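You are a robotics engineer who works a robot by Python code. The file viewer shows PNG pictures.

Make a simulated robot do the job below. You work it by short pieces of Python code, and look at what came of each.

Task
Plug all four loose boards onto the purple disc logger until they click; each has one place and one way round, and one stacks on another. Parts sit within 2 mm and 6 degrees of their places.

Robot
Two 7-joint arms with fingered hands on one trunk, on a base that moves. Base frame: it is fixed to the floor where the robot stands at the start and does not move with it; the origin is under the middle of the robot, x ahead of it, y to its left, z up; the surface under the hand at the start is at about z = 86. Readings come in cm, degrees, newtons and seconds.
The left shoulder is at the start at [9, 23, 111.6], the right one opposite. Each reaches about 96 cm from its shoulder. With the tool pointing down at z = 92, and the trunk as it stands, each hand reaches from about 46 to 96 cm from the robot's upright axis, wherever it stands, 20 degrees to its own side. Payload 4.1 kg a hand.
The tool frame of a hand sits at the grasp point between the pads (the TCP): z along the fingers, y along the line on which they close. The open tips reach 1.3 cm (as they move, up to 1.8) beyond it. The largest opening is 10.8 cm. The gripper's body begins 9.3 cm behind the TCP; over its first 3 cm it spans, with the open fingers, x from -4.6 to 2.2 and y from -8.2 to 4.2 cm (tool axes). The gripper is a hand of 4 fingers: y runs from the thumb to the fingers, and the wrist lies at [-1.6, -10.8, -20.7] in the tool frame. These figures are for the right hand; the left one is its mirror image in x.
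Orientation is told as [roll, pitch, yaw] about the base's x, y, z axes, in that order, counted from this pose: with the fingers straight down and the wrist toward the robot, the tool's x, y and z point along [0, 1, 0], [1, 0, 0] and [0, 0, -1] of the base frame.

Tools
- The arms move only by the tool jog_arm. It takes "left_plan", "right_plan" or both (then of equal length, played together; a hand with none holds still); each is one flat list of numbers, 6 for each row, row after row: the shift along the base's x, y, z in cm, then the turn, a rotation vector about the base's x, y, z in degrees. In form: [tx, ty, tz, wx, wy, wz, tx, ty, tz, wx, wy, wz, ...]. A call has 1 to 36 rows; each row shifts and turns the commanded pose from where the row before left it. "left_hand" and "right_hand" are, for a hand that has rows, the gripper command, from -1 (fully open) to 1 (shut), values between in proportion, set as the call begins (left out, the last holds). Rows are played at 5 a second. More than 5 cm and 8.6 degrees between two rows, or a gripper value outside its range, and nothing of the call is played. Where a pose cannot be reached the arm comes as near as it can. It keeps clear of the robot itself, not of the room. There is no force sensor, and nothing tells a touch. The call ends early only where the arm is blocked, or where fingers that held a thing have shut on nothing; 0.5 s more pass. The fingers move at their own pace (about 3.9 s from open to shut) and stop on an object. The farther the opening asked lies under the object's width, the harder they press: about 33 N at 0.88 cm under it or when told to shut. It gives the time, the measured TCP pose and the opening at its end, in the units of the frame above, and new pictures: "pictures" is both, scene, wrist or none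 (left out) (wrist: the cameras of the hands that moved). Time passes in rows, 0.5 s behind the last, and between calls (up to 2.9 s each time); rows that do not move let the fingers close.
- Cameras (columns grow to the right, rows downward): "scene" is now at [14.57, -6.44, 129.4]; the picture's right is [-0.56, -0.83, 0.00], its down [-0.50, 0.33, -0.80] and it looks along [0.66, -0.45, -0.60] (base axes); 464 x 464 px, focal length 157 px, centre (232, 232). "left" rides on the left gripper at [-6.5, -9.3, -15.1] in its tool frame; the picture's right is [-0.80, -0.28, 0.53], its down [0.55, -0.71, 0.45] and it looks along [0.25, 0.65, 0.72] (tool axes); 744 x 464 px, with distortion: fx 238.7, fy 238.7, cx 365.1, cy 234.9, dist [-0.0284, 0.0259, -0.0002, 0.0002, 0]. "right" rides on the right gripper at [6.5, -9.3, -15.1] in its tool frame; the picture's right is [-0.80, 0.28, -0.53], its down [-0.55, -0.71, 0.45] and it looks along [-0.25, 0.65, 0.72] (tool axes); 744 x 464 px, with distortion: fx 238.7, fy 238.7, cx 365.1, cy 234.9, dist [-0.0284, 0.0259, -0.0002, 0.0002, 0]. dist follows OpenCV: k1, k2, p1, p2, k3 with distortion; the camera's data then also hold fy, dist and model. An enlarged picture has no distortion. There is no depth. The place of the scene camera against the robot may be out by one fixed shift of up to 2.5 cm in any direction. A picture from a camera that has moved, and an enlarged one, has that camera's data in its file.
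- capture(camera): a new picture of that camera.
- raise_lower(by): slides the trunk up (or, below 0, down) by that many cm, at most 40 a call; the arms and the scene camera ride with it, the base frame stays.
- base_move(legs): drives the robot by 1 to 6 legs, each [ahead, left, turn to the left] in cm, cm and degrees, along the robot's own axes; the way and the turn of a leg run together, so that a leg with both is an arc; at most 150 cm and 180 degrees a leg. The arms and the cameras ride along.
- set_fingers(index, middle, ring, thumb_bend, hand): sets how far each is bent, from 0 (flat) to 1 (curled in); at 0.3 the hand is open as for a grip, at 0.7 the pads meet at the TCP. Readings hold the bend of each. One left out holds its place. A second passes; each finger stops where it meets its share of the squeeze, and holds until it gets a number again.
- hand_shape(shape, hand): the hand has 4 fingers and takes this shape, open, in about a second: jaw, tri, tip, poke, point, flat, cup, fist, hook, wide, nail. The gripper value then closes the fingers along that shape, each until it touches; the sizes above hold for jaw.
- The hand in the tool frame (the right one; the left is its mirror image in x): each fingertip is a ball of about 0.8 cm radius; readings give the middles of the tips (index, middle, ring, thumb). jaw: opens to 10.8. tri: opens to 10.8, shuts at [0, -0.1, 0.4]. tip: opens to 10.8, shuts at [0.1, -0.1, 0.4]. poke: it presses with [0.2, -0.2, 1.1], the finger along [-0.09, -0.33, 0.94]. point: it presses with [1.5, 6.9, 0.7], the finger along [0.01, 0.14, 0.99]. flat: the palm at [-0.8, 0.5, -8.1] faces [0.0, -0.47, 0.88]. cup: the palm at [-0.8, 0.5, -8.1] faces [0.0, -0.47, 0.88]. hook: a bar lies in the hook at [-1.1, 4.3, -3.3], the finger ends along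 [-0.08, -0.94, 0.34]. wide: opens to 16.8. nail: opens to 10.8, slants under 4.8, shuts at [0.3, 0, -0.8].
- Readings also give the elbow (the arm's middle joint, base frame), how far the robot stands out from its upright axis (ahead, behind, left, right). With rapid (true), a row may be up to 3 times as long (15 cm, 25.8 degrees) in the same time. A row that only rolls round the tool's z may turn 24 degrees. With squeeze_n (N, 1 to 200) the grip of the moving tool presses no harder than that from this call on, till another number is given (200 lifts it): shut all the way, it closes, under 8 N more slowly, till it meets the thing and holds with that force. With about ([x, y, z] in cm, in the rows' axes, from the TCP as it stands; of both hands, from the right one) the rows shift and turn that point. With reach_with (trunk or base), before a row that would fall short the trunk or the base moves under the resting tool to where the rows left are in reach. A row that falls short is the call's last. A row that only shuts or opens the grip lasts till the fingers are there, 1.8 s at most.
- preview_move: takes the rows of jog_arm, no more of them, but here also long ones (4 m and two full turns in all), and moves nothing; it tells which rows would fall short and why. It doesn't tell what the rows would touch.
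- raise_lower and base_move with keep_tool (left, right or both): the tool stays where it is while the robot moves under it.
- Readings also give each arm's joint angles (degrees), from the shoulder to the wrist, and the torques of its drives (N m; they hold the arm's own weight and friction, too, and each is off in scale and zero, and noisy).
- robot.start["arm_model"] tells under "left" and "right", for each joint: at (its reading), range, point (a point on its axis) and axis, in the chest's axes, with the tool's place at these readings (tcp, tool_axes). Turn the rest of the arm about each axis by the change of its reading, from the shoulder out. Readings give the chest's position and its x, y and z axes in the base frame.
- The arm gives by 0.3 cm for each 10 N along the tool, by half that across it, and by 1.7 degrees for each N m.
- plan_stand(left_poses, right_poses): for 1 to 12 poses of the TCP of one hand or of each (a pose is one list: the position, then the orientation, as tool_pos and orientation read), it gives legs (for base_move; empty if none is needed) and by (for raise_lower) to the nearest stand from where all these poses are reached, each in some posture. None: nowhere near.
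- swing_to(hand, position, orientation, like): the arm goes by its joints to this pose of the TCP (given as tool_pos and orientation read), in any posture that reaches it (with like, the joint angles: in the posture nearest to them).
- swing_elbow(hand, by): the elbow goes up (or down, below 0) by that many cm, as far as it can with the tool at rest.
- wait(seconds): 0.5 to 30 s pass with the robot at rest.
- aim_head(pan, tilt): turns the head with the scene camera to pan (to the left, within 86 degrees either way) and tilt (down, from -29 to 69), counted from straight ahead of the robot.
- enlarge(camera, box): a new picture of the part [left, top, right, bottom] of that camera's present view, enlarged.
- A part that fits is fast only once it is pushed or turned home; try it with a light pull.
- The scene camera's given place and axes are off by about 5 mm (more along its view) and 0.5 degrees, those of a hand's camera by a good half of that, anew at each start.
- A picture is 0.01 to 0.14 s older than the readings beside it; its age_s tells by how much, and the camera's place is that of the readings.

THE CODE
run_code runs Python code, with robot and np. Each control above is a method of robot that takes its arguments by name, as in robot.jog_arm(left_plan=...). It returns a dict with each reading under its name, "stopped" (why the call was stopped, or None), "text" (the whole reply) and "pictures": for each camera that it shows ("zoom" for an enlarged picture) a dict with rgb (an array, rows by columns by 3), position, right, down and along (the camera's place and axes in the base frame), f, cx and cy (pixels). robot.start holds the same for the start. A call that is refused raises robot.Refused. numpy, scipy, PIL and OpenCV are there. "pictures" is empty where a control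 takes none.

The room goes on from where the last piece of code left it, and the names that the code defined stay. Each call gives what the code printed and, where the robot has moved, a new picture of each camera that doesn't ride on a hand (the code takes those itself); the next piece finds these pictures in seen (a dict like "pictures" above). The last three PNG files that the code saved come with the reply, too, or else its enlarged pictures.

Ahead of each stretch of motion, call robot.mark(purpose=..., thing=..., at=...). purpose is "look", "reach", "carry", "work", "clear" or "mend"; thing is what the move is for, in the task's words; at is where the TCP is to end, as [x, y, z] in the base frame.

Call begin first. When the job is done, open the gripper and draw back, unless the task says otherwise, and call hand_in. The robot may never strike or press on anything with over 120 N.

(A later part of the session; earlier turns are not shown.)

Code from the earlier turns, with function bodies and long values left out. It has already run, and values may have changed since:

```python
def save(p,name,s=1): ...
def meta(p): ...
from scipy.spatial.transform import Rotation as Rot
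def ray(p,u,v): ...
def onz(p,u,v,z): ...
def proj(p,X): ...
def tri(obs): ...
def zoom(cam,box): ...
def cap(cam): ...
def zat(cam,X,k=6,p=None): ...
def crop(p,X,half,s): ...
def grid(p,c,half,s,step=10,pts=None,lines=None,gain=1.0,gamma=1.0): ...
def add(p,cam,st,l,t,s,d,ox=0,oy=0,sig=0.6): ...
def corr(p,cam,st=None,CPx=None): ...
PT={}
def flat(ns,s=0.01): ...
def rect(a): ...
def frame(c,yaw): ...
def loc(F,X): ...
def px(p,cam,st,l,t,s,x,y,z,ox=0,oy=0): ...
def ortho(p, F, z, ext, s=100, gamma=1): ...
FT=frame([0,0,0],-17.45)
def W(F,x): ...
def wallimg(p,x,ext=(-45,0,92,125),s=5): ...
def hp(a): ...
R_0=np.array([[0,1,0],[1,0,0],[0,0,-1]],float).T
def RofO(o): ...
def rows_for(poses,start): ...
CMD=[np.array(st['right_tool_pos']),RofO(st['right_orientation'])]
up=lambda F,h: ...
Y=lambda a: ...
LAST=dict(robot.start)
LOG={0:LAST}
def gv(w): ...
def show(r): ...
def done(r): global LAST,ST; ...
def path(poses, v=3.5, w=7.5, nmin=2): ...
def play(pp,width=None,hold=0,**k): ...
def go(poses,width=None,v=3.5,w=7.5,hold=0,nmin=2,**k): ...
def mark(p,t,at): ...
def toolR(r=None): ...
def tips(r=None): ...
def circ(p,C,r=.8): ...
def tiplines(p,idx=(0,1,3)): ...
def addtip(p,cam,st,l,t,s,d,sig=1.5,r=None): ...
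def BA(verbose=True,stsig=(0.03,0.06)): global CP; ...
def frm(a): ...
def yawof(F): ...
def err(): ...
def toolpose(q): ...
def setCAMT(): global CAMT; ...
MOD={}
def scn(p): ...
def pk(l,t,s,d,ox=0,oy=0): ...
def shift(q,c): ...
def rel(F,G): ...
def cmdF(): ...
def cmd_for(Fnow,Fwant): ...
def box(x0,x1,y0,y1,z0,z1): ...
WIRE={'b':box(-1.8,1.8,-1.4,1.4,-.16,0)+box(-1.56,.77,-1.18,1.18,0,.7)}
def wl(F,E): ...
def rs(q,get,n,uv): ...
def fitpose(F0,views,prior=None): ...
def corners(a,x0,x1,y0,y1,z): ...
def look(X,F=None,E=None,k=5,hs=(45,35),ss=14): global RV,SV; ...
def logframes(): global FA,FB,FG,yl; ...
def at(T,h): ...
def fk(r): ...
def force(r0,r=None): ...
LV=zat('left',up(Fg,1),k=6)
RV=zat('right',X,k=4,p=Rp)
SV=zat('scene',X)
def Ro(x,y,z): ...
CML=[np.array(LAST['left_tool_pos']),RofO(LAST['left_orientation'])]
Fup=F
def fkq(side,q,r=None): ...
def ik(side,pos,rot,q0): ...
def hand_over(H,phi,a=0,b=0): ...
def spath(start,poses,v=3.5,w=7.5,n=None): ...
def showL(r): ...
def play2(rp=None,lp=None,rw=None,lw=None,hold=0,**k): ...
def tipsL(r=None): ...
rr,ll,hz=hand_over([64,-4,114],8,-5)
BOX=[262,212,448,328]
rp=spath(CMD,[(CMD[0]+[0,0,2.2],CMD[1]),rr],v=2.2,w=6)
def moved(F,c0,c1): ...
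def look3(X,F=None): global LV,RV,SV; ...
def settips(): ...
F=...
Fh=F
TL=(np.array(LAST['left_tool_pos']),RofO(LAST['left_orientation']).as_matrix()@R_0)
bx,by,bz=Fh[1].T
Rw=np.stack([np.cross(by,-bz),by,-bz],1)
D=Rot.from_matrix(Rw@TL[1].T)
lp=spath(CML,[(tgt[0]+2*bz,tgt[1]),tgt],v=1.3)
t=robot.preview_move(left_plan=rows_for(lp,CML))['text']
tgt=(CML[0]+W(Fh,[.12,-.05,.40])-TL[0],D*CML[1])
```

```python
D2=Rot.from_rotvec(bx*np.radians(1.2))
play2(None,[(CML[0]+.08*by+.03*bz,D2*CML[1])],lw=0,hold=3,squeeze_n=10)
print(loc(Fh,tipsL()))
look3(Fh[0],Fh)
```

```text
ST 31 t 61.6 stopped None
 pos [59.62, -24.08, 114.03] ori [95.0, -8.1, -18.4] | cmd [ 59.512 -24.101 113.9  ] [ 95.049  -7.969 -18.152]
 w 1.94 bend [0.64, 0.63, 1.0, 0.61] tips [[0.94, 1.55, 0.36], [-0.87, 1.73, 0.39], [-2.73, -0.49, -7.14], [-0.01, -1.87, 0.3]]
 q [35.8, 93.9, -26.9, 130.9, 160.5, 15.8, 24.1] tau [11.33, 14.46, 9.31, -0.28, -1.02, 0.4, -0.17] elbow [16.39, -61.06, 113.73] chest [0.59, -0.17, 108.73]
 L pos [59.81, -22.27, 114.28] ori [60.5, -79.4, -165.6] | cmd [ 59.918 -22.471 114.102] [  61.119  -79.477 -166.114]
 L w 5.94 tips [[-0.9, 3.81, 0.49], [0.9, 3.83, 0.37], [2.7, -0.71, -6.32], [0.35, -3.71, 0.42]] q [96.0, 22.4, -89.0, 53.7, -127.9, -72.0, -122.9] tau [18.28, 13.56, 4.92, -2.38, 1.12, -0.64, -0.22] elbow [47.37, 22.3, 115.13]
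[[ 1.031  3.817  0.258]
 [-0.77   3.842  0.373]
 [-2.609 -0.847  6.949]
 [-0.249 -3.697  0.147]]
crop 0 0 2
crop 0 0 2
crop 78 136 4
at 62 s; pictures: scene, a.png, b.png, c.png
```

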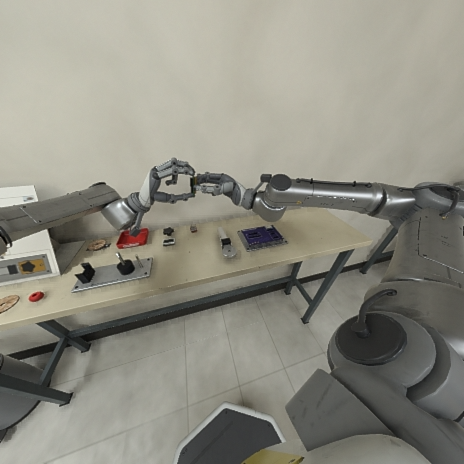

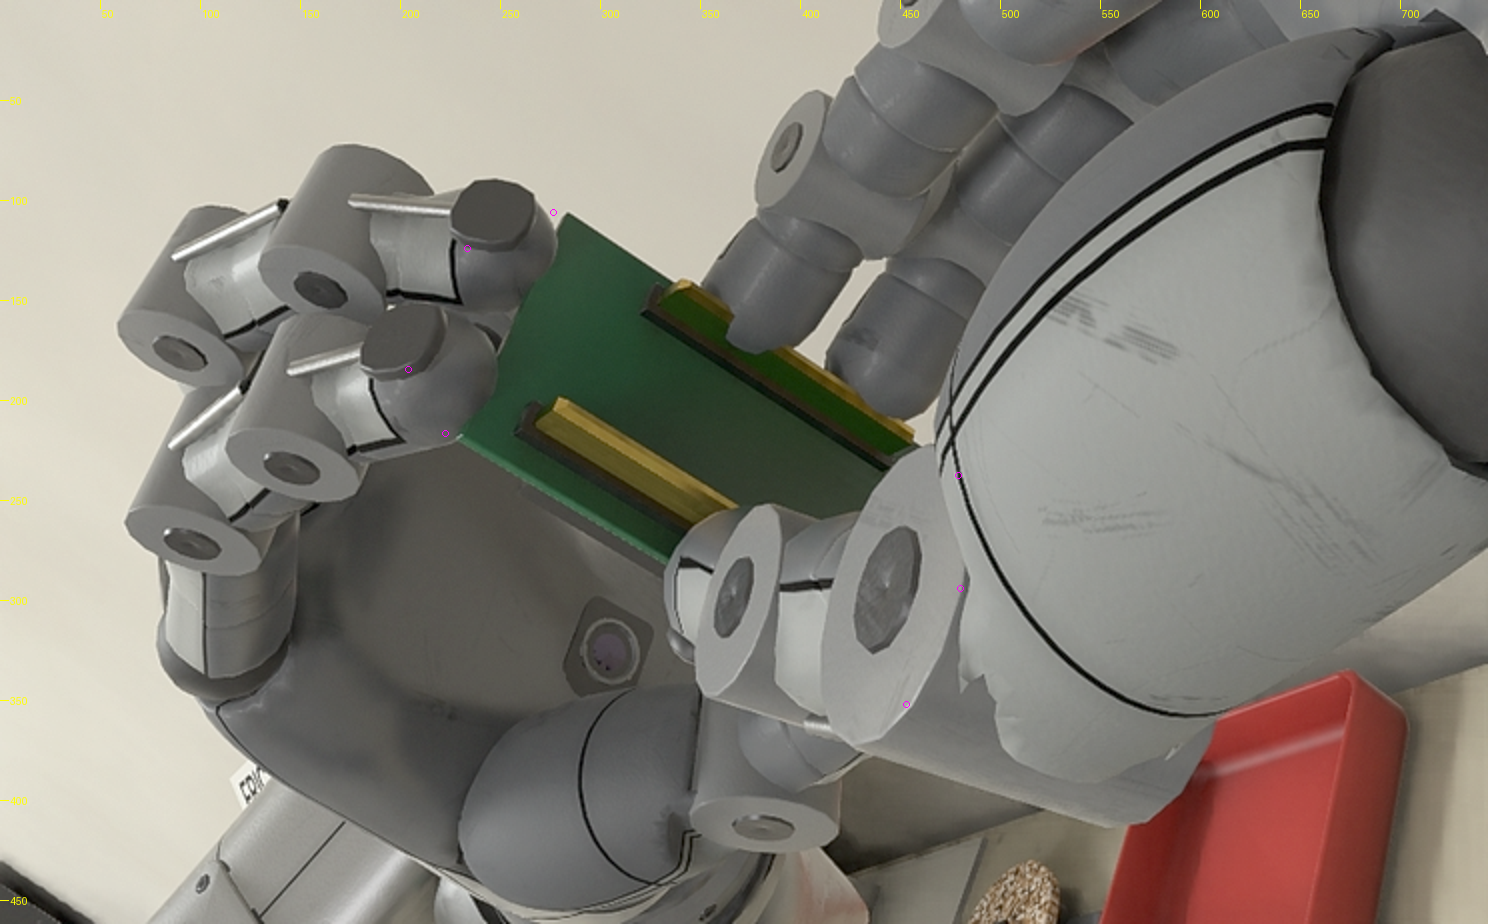

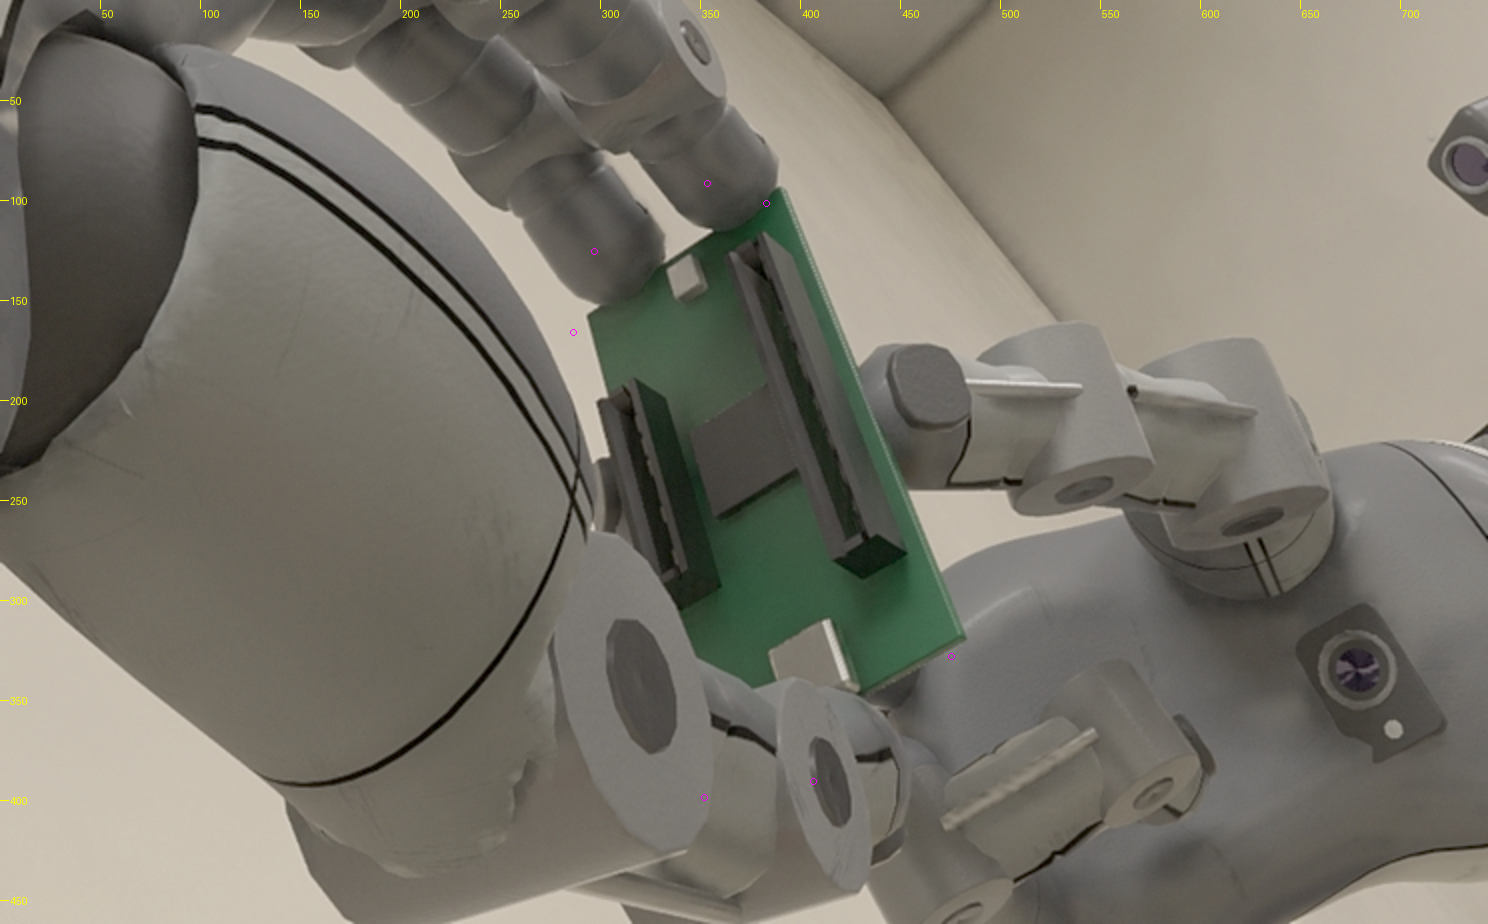

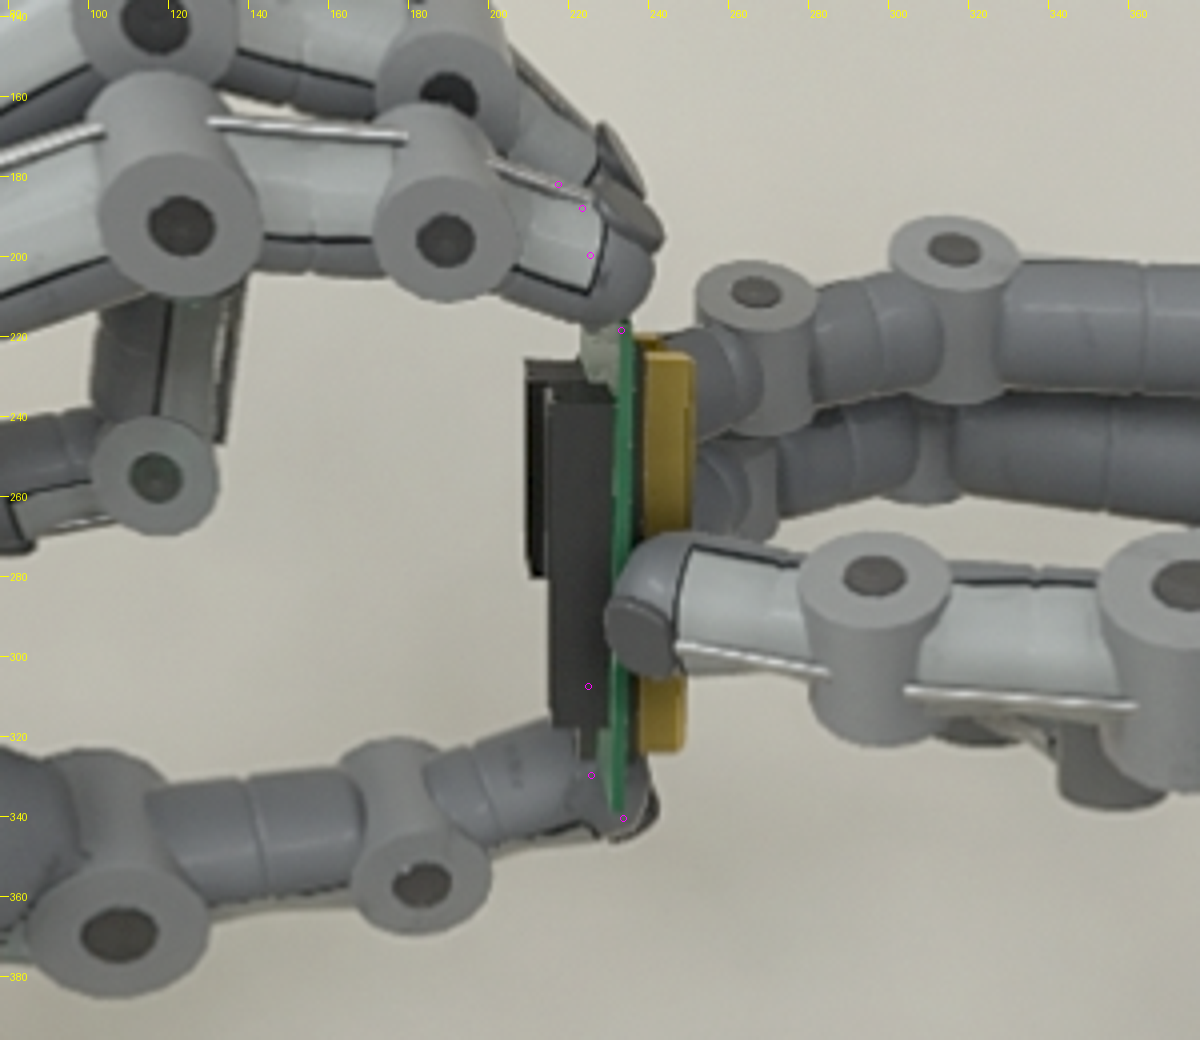

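```python
settips()
F,qs=fitpose(Fh,[(corr(RV,'right'),pk(0,0,2,dict(guNL=(569,212),guFL=(460,436),gbSNL=(686,280),gbLNL=(561,397))),{},1,(.2,.3)),
 (corr(LV,'left'),pk(0,0,2,dict(gNL=(587,315),gFL=(780,186),gFR=(961,636),gsLFL=(763,231),gsSNL=(597,402),gsLNL=(727,254),gsLNR=(833,558))),{},1,(.3,.4)),
 (corr(SV,'scene',0),pk(78,136,4,dict(gFR=(612,811),guFR=(624,811),gsSNL=(525,361),gsSNR=(531,577),gbLFR=(685,752),gbLFL=(696,358))),{},.7,(.2,.15))])
for n,ob in dict(i=[(0,426,372),(1,722,174),(2,599,267)],m=[(0,490,245),(1,609,250)],t=[(1,830,783),(2,590,775)]).items():
    X,e=tri([(qs[k],x/2,y/2) if k<2 else (qs[k],78+x/4,136+y/4) for k,x,y in ob]);print(n,loc(F,X),np.round(e,2))
print(loc(F,tipsL()))
save(np.hstack([grid(SV,(228,205),(40,40),9,10,gamma=.7),grid(SV,(228,325),(40,40),9,10,gamma=.7)]),'a.png')
```

```text
{'guNL': [0.7, 0.7], 'guFL': [0.1, -0.0], 'gbSNL': [-0.5, -1.0], 'gbLNL': [-0.3, 0.2]} {}
{'gNL': [0.6, 0.4], 'gFL': [0.7, -0.0], 'gFR': [1.0, -0.9], 'gsLFL': [-0.7, -0.2], 'gsSNL': [0.0, -0.8], 'gsLNL': [-1.6, 0.9], 'gsLNR': [-0.4, 0.7]} {}
{'gFR': [0.5, 0.4], 'guFR': [0.7, 0.4], 'gsSNL': [-0.0, -0.6], 'gsSNR': [-1.5, -4.5], 'gbLFR': [-0.1, 0.6], 'gbLFL': [0.1, 0.6]} {}
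sd [0.173 0.156 0.149 0.352 0.356 0.515] cams [ 0.109  0.027  0.06  -0.023 -0.036 -0.049  0.199 -0.145 -0.023  0.192
  0.604 -0.064 -0.215  0.036 -0.049  0.009 -0.011  0.012]
i [0.994 3.703 0.216] [0.06 0.04 0.1 ]
m [-0.895  3.767  0.249] [0.02 0.02]
t [-0.337 -3.85   0.018] [0.03 0.03]
[[ 1.072  3.866  0.335]
 [-0.727  3.9    0.464]
 [-2.547 -0.922  6.949]
 [-0.259 -3.636  0.067]]
crop 188 165 9
crop 188 285 9
at 62 s; pictures: a.png
```

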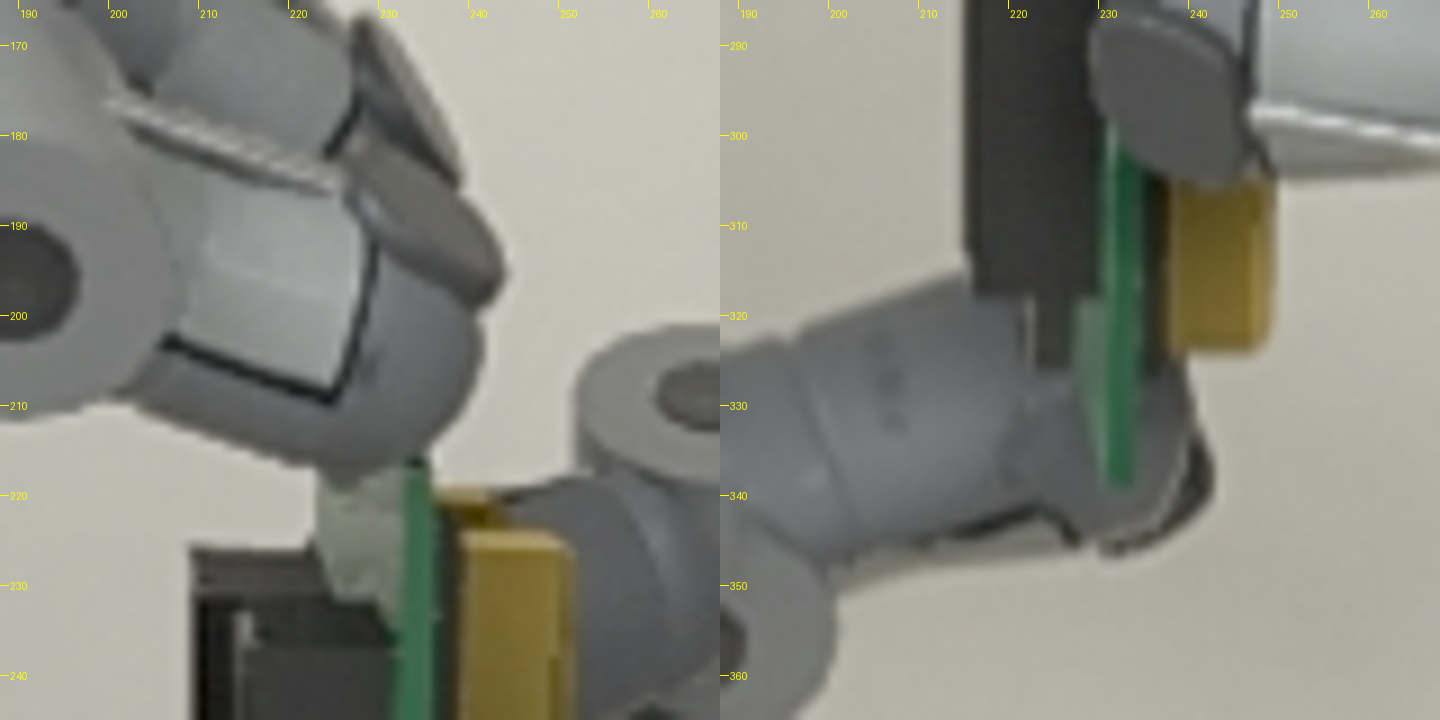

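```python
D2=Rot.from_rotvec(-bx*np.radians(1.5))
play2(None,[(CML[0].copy(),CML[1]),(CML[0].copy(),CML[1]),(CML[0]-.13*bz,D2*CML[1])],lw=6.9)
print(loc(Fh,tipsL()))
Sa=zat('scene',Fh[0])
save(np.hstack([grid(Sa,(228,205),(40,40),9,10,gamma=.7),grid(Sa,(228,325),(40,40),9,10,gamma=.7)]),'a.png')
```

```text
ST 32 t 63.5 stopped None
 pos [59.63, -24.03, 114.05] ori [95.0, -8.1, -18.4] | cmd [ 59.512 -24.101 113.9  ] [ 95.049  -7.969 -18.152]
 w 1.94 bend [0.64, 0.64, 1.0, 0.62] tips [[0.94, 1.55, 0.36], [-0.89, 1.57, 0.28], [-2.73, -0.49, -7.14], [-0.01, -1.87, 0.3]]
 q [36.1, 93.9, -27.1, 130.9, 160.7, 15.8, 23.9] tau [12.43, 14.58, 8.45, -1.13, -0.9, 0.59, -0.2] elbow [16.86, -61.07, 113.86] chest [0.59, -0.16, 108.73]
 L pos [59.76, -22.55, 114.24] ori [54.5, -79.0, -159.2] | cmd [ 59.886 -22.597 114.087] [  54.526  -78.678 -159.405]
 L w 6.79 tips [[-0.82, 4.22, 0.43], [0.88, 4.15, 0.44], [2.69, -0.85, -6.02], [0.33, -4.22, 0.22]] q [96.6, 22.9, -89.4, 54.6, -127.9, -70.6, -122.9] tau [18.15, 13.33, 5.38, -2.49, 1.17, -0.83, -0.25] elbow [47.49, 22.66, 115.49]
[[ 0.908  4.212 -0.053]
 [-0.792  4.139 -0.06 ]
 [-2.583 -0.877  6.392]
 [-0.23  -4.23   0.141]]
crop 188 165 9
crop 188 285 9
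at 63 s; pictures: scene, a.png
```

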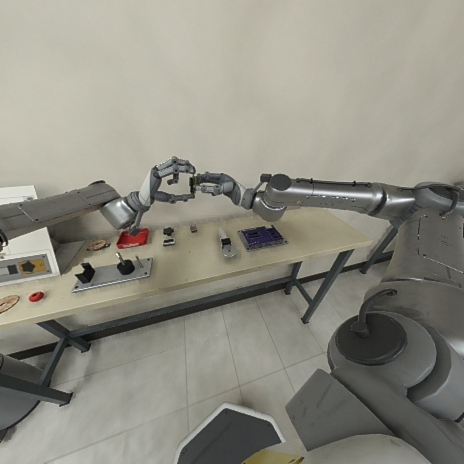

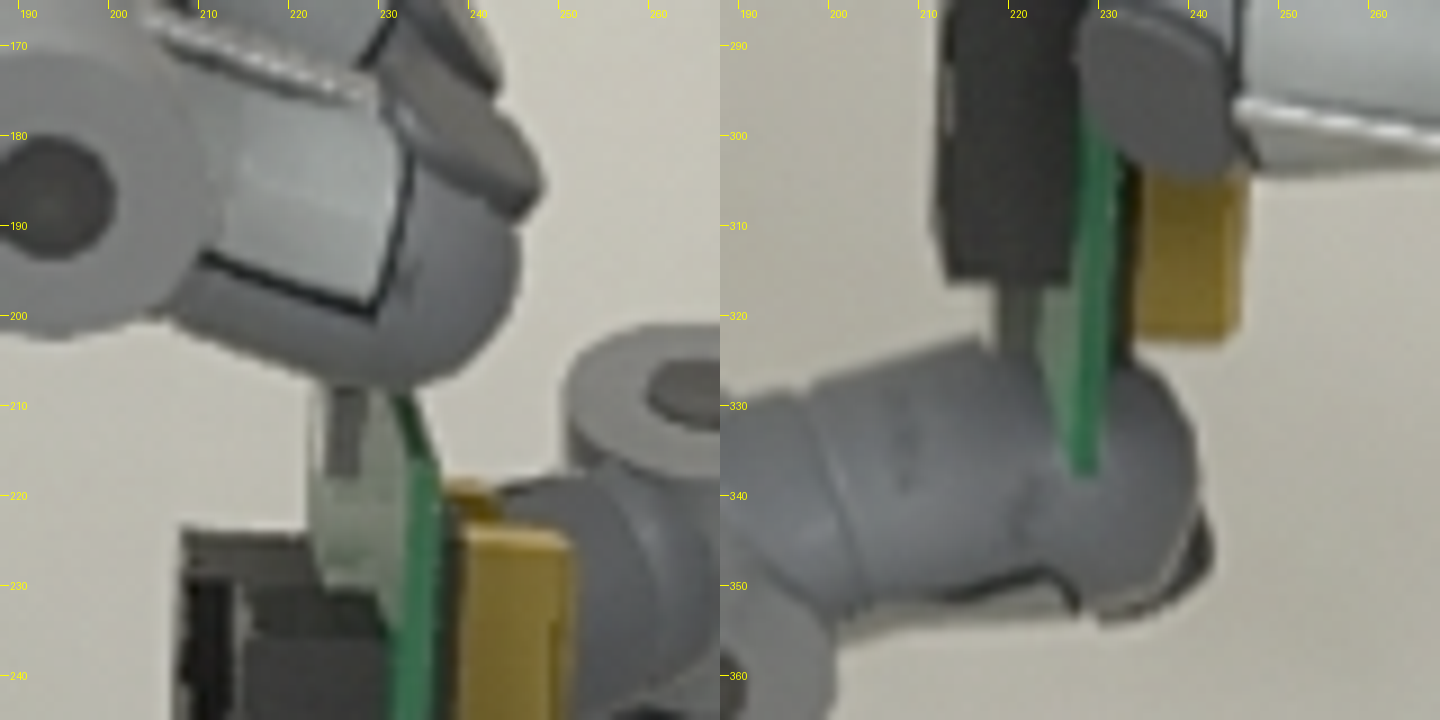

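```python
play2(None,[(CML[0]+.03*bz,Rot.from_rotvec(-bx*np.radians(.8))*CML[1])],lw=0,hold=2,squeeze_n=10)
Sa=zat('scene',Fh[0]);La=zat('left',Fh[0],k=3.5)
save(np.hstack([grid(Sa,(228,205),(40,40),9,10,gamma=.7),grid(Sa,(228,325),(40,40),9,10,gamma=.7)]),'a.png')
save(grid(La,(372,231),(200,231),2,50,gamma=.6),'b.png')
```

```text
ST 33 t 64.6 stopped None
 pos [59.63, -24.02, 114.07] ori [95.0, -8.1, -18.4] | cmd [ 59.512 -24.101 113.9  ] [ 95.049  -7.969 -18.152]
 w 1.91 bend [0.64, 0.66, 1.0, 0.62] tips [[1.0, 1.62, 0.37], [-0.84, 1.36, 0.25], [-2.73, -0.49, -7.14], [-0.01, -1.87, 0.3]]
 q [36.1, 93.9, -27.1, 130.9, 160.7, 15.8, 23.9] tau [12.17, 15.09, 8.97, -1.24, -0.86, 0.79, -0.2] elbow [16.86, -61.07, 113.86] chest [0.59, -0.16, 108.73]
 L pos [59.77, -22.51, 114.24] ori [51.3, -78.3, -156.2] | cmd [ 59.894 -22.568 114.09 ] [  51.398  -78.197 -156.216]
 L w 5.19 tips [[-0.9, 3.24, 0.36], [0.87, 3.66, 0.39], [2.72, -0.72, -6.4], [0.32, -3.15, 0.35]] q [97.1, 23.2, -89.8, 54.7, -128.4, -70.4, -122.5] tau [18.41, 14.21, 5.54, -3.21, 1.35, -0.87, -0.21] elbow [47.16, 22.49, 115.95]
crop 188 165 9
crop 188 285 9
crop 172 0 2
at 65 s; pictures: scene, a.png, b.png
```

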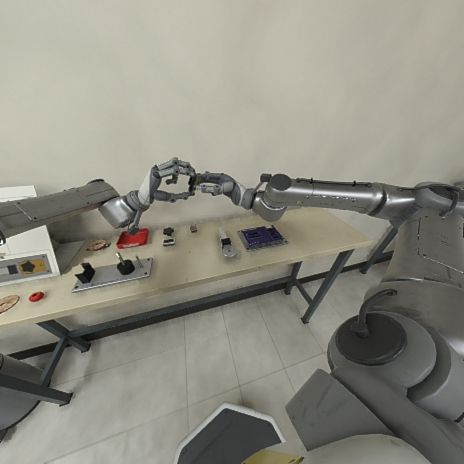

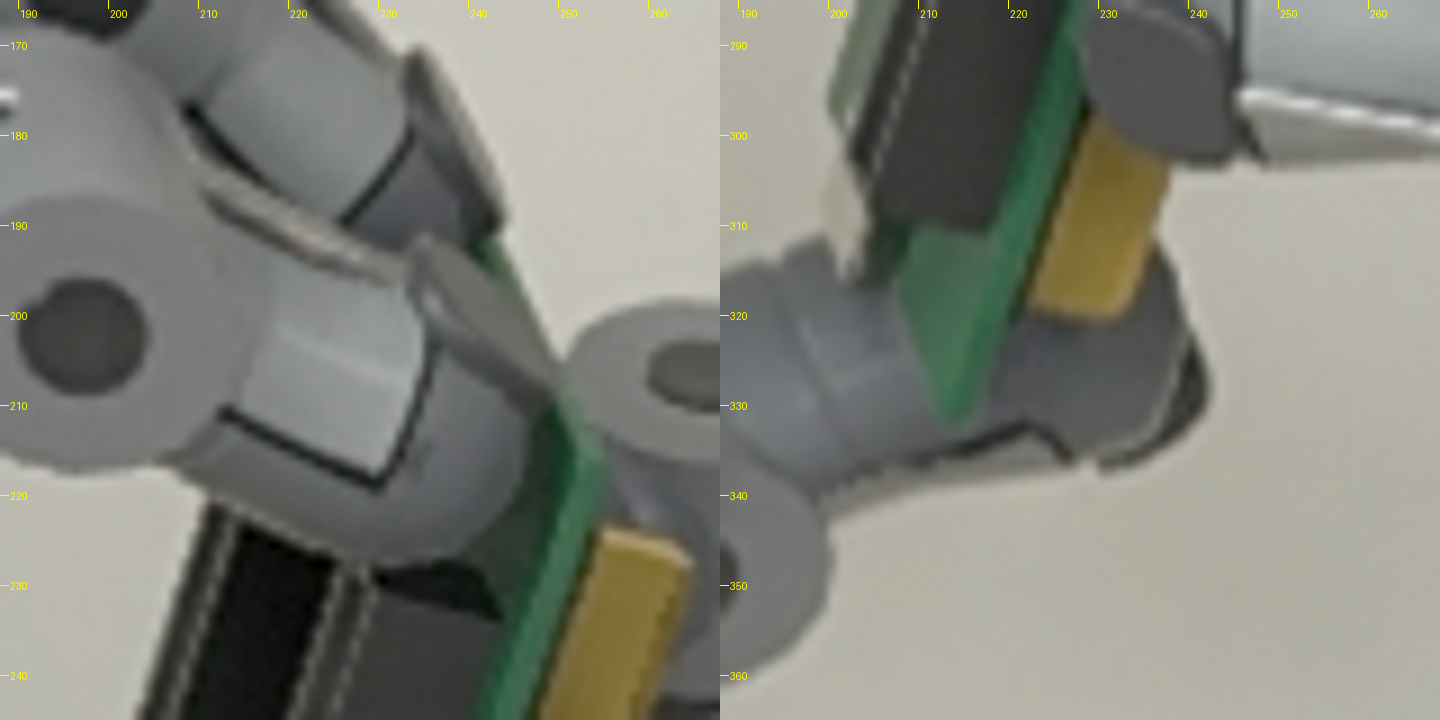

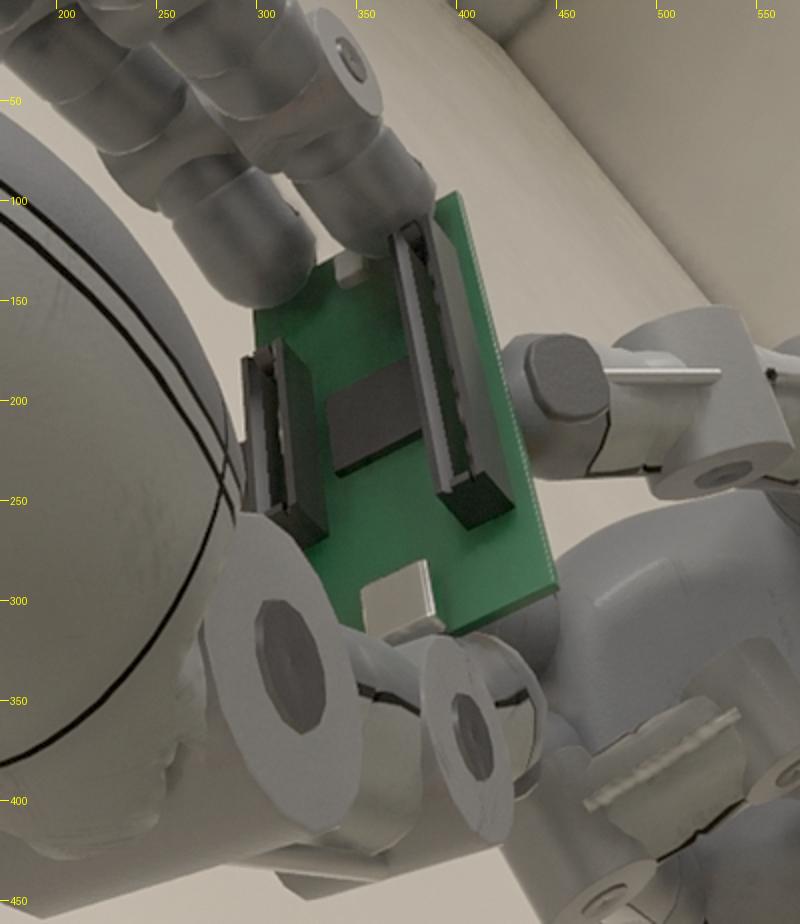

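```python
look3(Fh[0],Fh)
```

```text
crop 0 0 2
crop 0 0 2
crop 79 136 4
at 65 s; pictures: a.png, b.png, c.png
```

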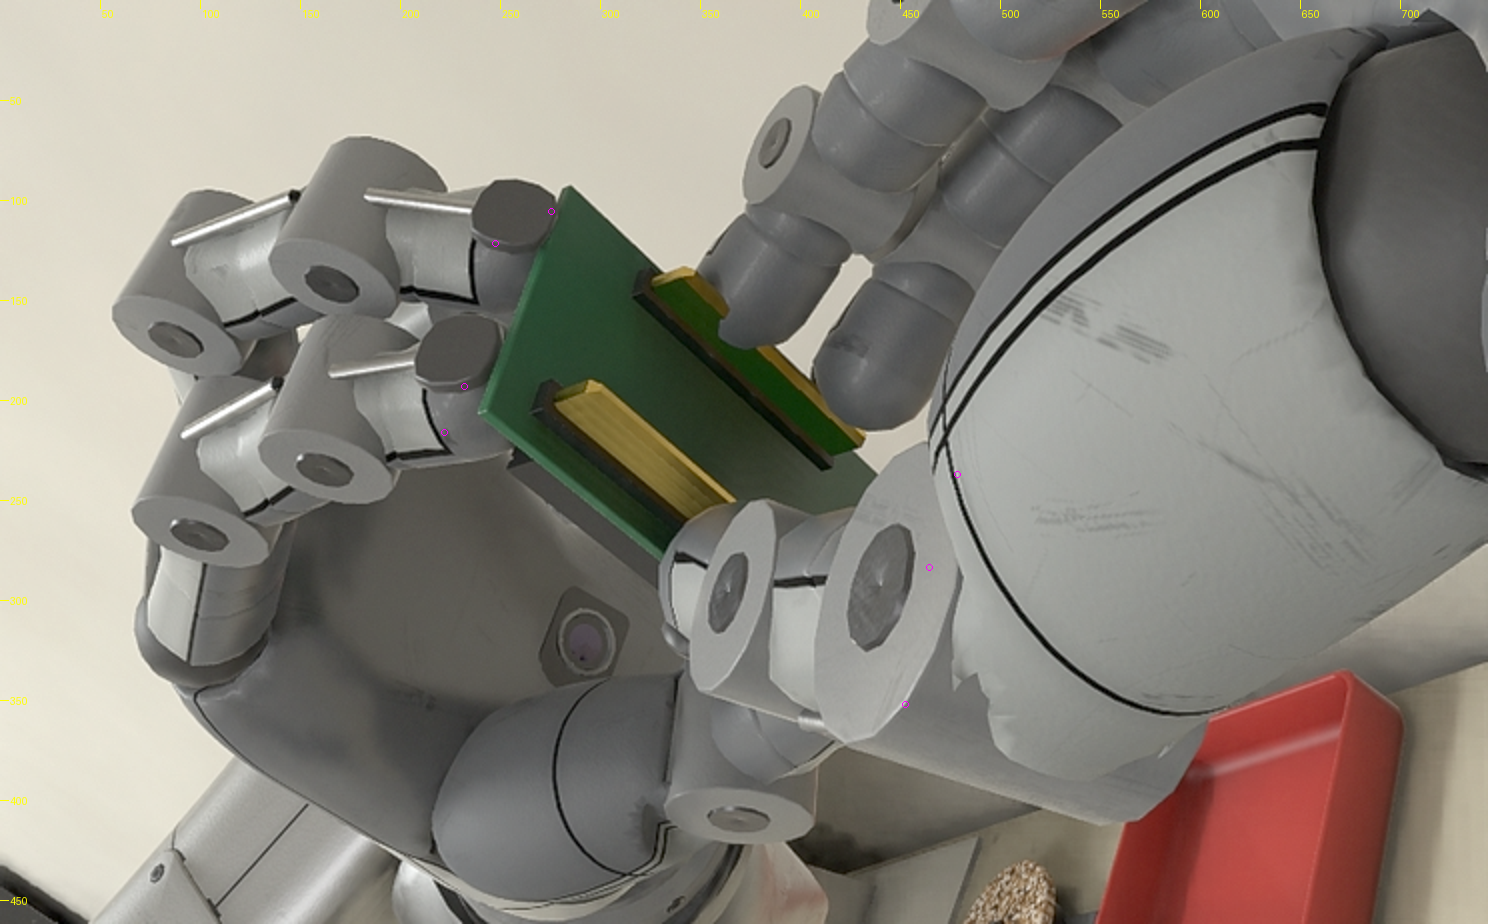

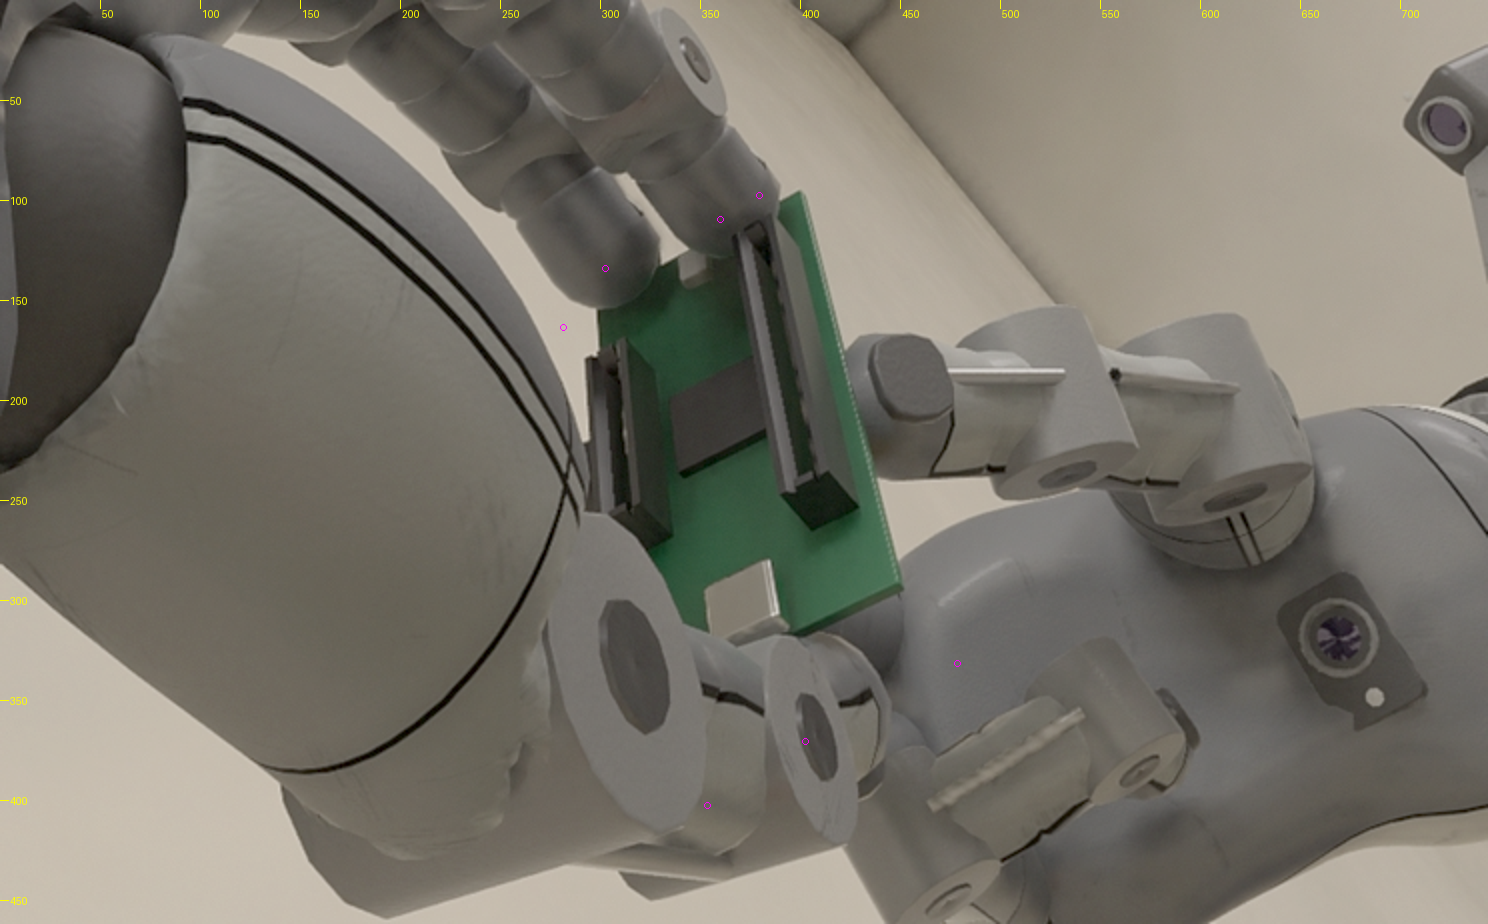

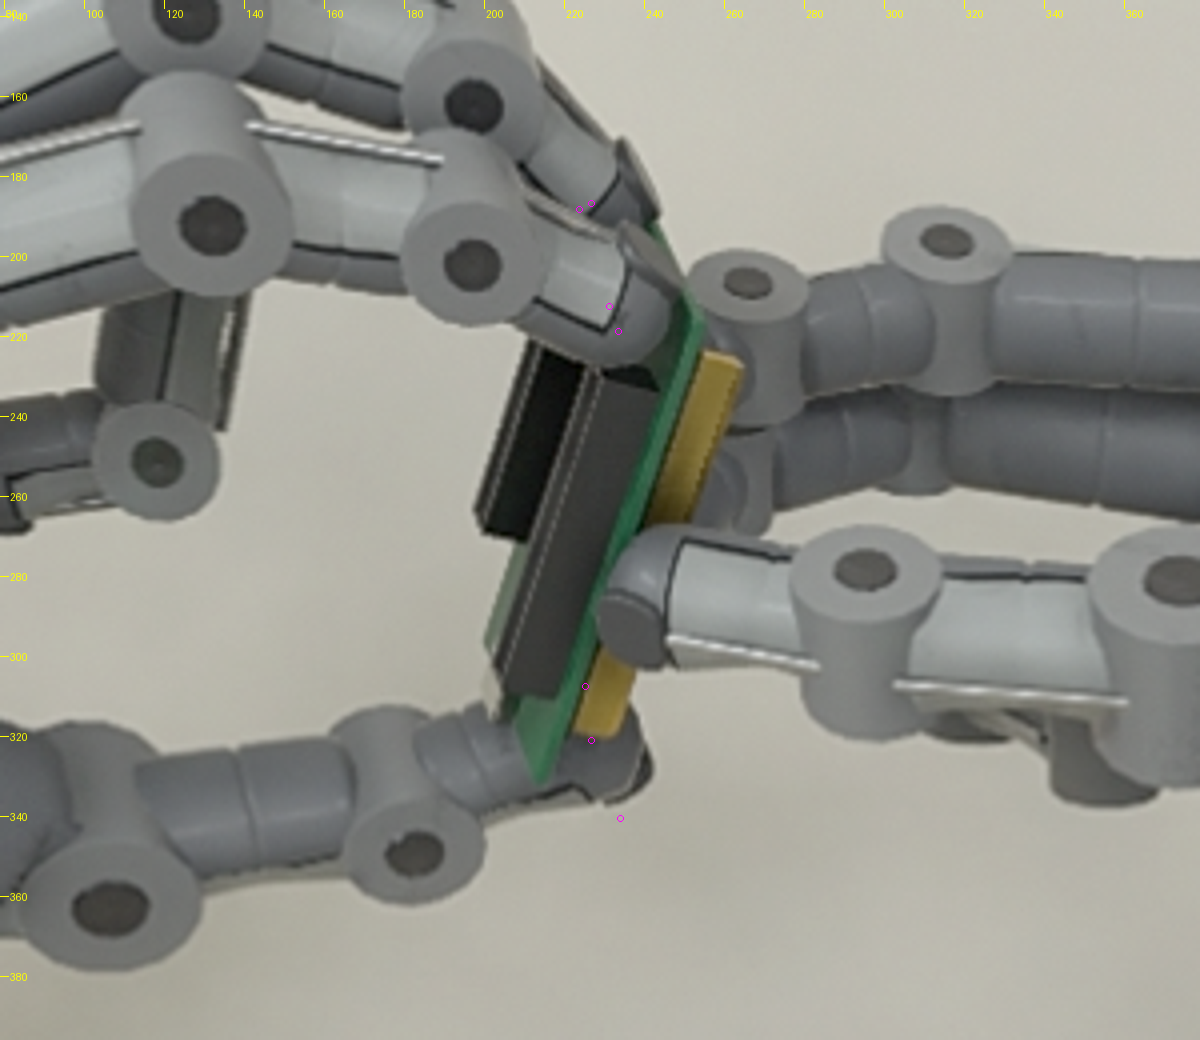

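```python
F0=(Fh[0],Rot.from_rotvec(-bx*np.radians(18)).as_matrix()@Fh[1])
F,qs=fitpose(F0,[(corr(RV,'right'),pk(0,0,2,dict(guNL=(572,186),guFL=(486,410),gbSNL=(692,267),gbLNL=(592,379),gbSNR=(864,437))),{},1,(.08,.12)),
 (corr(LV,'left'),pk(0,0,2,dict(gFL=(798,190),gFR=(895,586),gsSFL=(625,337),gsSNL=(585,358),gsLNL=(732,236),gsLNR=(782,494),gsLFR=(828,472))),{},1,(.3,.4)),
 (corr(SV,'scene',0),pk(79,136,4,dict(gFR=(533,783),guFR=(545,786),gNR=(484,640),gsSNR=(474,510),gbLFR=(621,738),gbLFL=(744,364))),{},.7,(.2,.15))])
F33=F;print(rel(Fh,F))
for n,ob in dict(Li=[(0,468,392),(1,722,200),(2,612,310)],Lm=[(0,505,250),(1,603,252)],Lt=[(1,808,712),(2,585,742)],Rt=[(0,738,583),(1,905,405),(2,668,598)]).items():
    X,e=tri([(qs[k],x/2,y/2) if k<2 else (qs[k],79+x/4,136+y/4) for k,x,y in ob]);print(n,loc(F,X),np.round(e,2))
tp=toolpose(qs[0]);print('right tips\n',loc(F,W(tp,LAST['right_fingertips'])));print('left tips\n',loc(F,tipsL()))
print('right tips at st29',loc(Fh,W(tp,LOG[29]['right_fingertips'])))
print('board axes in T',FT[1].T@F[1])
save(grid(qs[0],(372,200),(170,130),4,50,gamma=.65,lines=wl(F,WIRE['g'])+sum([circ(qs[0],W(tp,LAST['right_fingertips'][i]),.71) for i in(0,1)],[])),'a.png')
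```

```text
{'guNL': [0.1, 0.4], 'guFL': [0.2, -0.0], 'gbSNL': [-2.6, -1.0], 'gbLNL': [0.2, 0.0], 'gbSNR': [1.3, 0.4]} {}
{'gFL': [1.2, 0.5], 'gFR': [1.7, -1.0], 'gsSFL': [-0.2, 0.3], 'gsSNL': [0.3, 0.3], 'gsLNL': [-0.8, -0.7], 'gsLNR': [-1.6, 0.9], 'gsLFR': [-0.4, -0.2]} {}
{'gFR': [0.6, -0.2], 'guFR': [0.7, -0.3], 'gNR': [0.2, 0.1], 'gsSNR': [-0.6, -0.0], 'gbLFR': [-1.9, 0.1], 'gbLFL': [0.3, 0.4]} {}
sd [0.11  0.103 0.084 0.32  0.259 0.387] cams [-0.02  -0.011  0.033 -0.018 -0.019  0.004  0.223  0.059 -0.147  0.383
  0.264 -0.005  0.029  0.043 -0.146  0.04   0.032  0.04 ]
(array([-0.01 ,  0.225,  0.268]), array([-17.08 ,   4.082,  -2.78 ]))
Li [0.857 2.804 0.748] [0.09 0.06 0.12]
Lm [-1.013  3.138  0.744] [0.02 0.02]
Lt [-0.003 -3.401 -1.019] [0.05 0.05]
Rt [ 1.832 -0.233 -0.805] [0.07 0.09 0.08]
right tips
 [[-1.591  0.912 -0.985]
 [-1.205 -0.782 -1.655]
 [ 1.647 -0.114 -8.938]
 [ 1.937  0.044 -0.903]]
left tips
 [[ 0.883  2.962  0.704]
 [-0.897  3.333  0.643]
 [-3.048 -2.814  5.771]
 [-0.043 -3.201 -1.161]]
right tips at st29 [[-1.629  0.769 -0.858]
 [-1.691 -1.007 -0.734]
 [ 0.894 -2.556 -8.337]
 [ 1.847 -0.088 -0.744]]
board axes in T [[-0.972 -0.154 -0.177]
 [-0.101 -0.407  0.908]
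 [-0.211  0.901  0.38 ]]
crop 202 70 4
at 65 s; pictures: a.png
```

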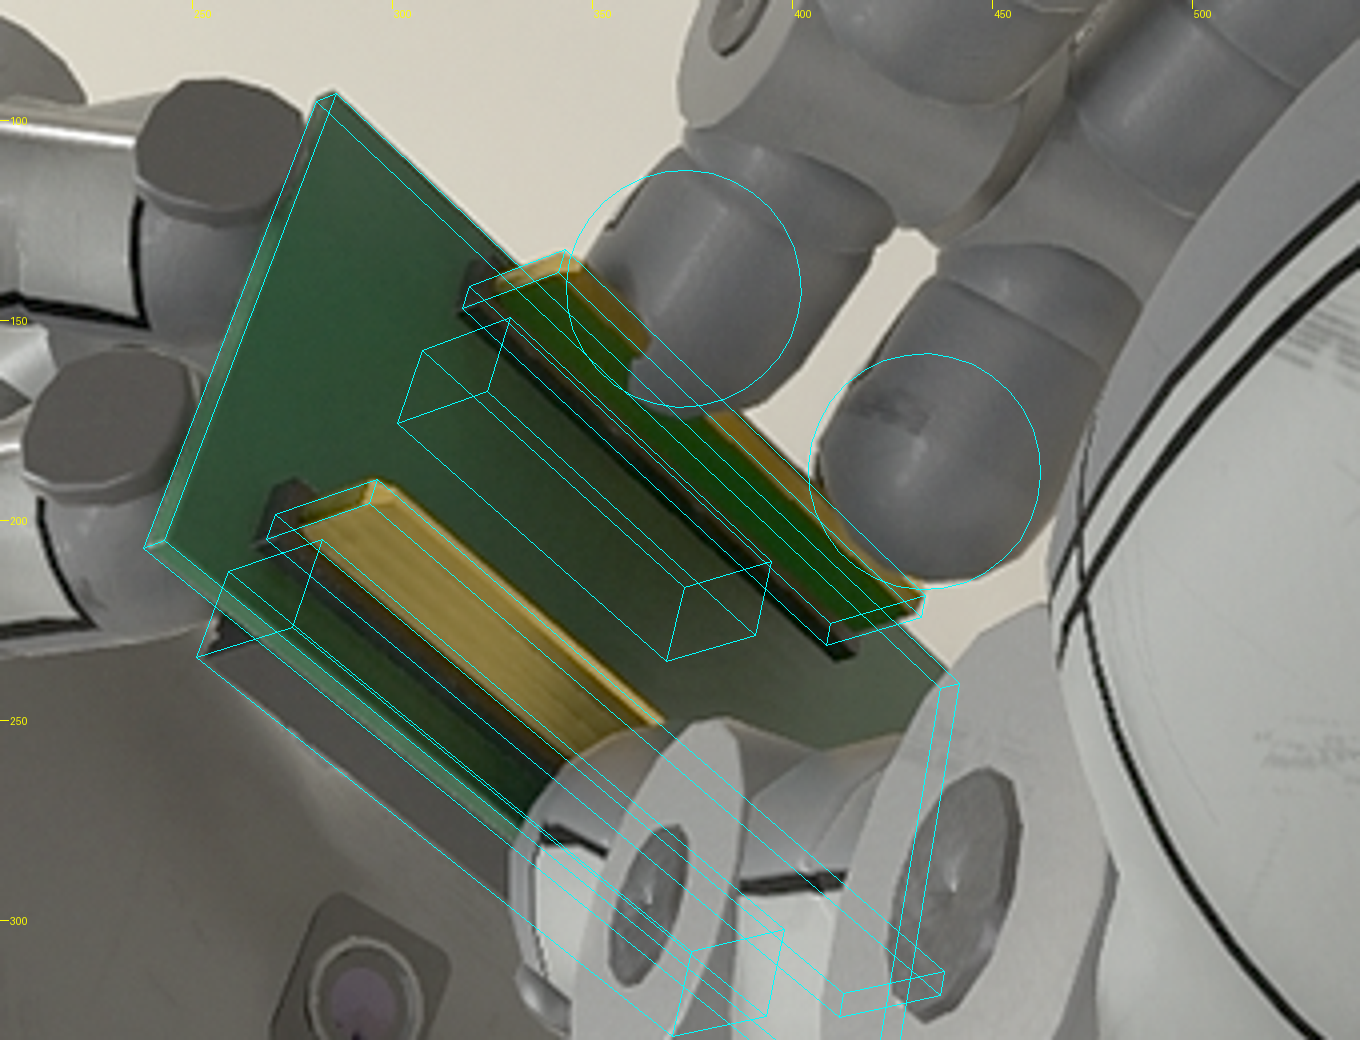

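```python
BOXS=[155,146,232,223]
A=zoom('scene',BOXS);Ar=zoom('right',BOX)
play2(None,[(CML[0].copy(),CML[1])],lw=6.0)
B=zoom('scene',BOXS);Br=zoom('right',BOX)
save(np.hstack([grid(corr(p,'scene',0),Fh[0],(80,110),4.5,20,gamma=.7) for p in (A,B)]),'a.png')
save(np.dstack([p['rgb'][50:390,160:500,1] for p in (Ar,Br,Br)]),'b.png',3)
```

```text
ST 34 t 66.1 stopped None
 pos [59.64, -24.03, 114.05] ori [95.0, -8.1, -18.4] | cmd [ 59.512 -24.101 113.9  ] [ 95.049  -7.969 -18.152]
 w 1.77 bend [0.63, 0.66, 1.0, 0.62] tips [[0.98, 1.63, 0.42], [-0.91, 1.39, 0.42], [-2.73, -0.49, -7.14], [-0.12, -1.79, 0.29]]
 q [36.1, 93.9, -27.1, 130.9, 160.7, 15.8, 23.9] tau [12.02, 14.23, 8.76, -0.77, -0.92, 0.55, -0.17] elbow [16.86, -61.07, 113.86] chest [0.59, -0.17, 108.73]
 L pos [59.74, -22.53, 114.23] ori [51.3, -78.3, -156.2] | cmd [ 59.894 -22.568 114.09 ] [  51.398  -78.197 -156.216]
 L w 5.75 tips [[-0.98, 3.57, 0.39], [0.89, 3.94, 0.42], [2.72, -0.72, -6.4], [0.32, -3.48, 0.17]] q [97.1, 23.2, -89.8, 54.8, -128.4, -70.4, -122.6] tau [18.26, 14.01, 5.11, -2.94, 1.23, -0.68, -0.18] elbow [47.16, 22.49, 115.95]
crop 149 120 4.5
crop 149 120 4.5
at 66 s; pictures: scene, a.png, b.png
```

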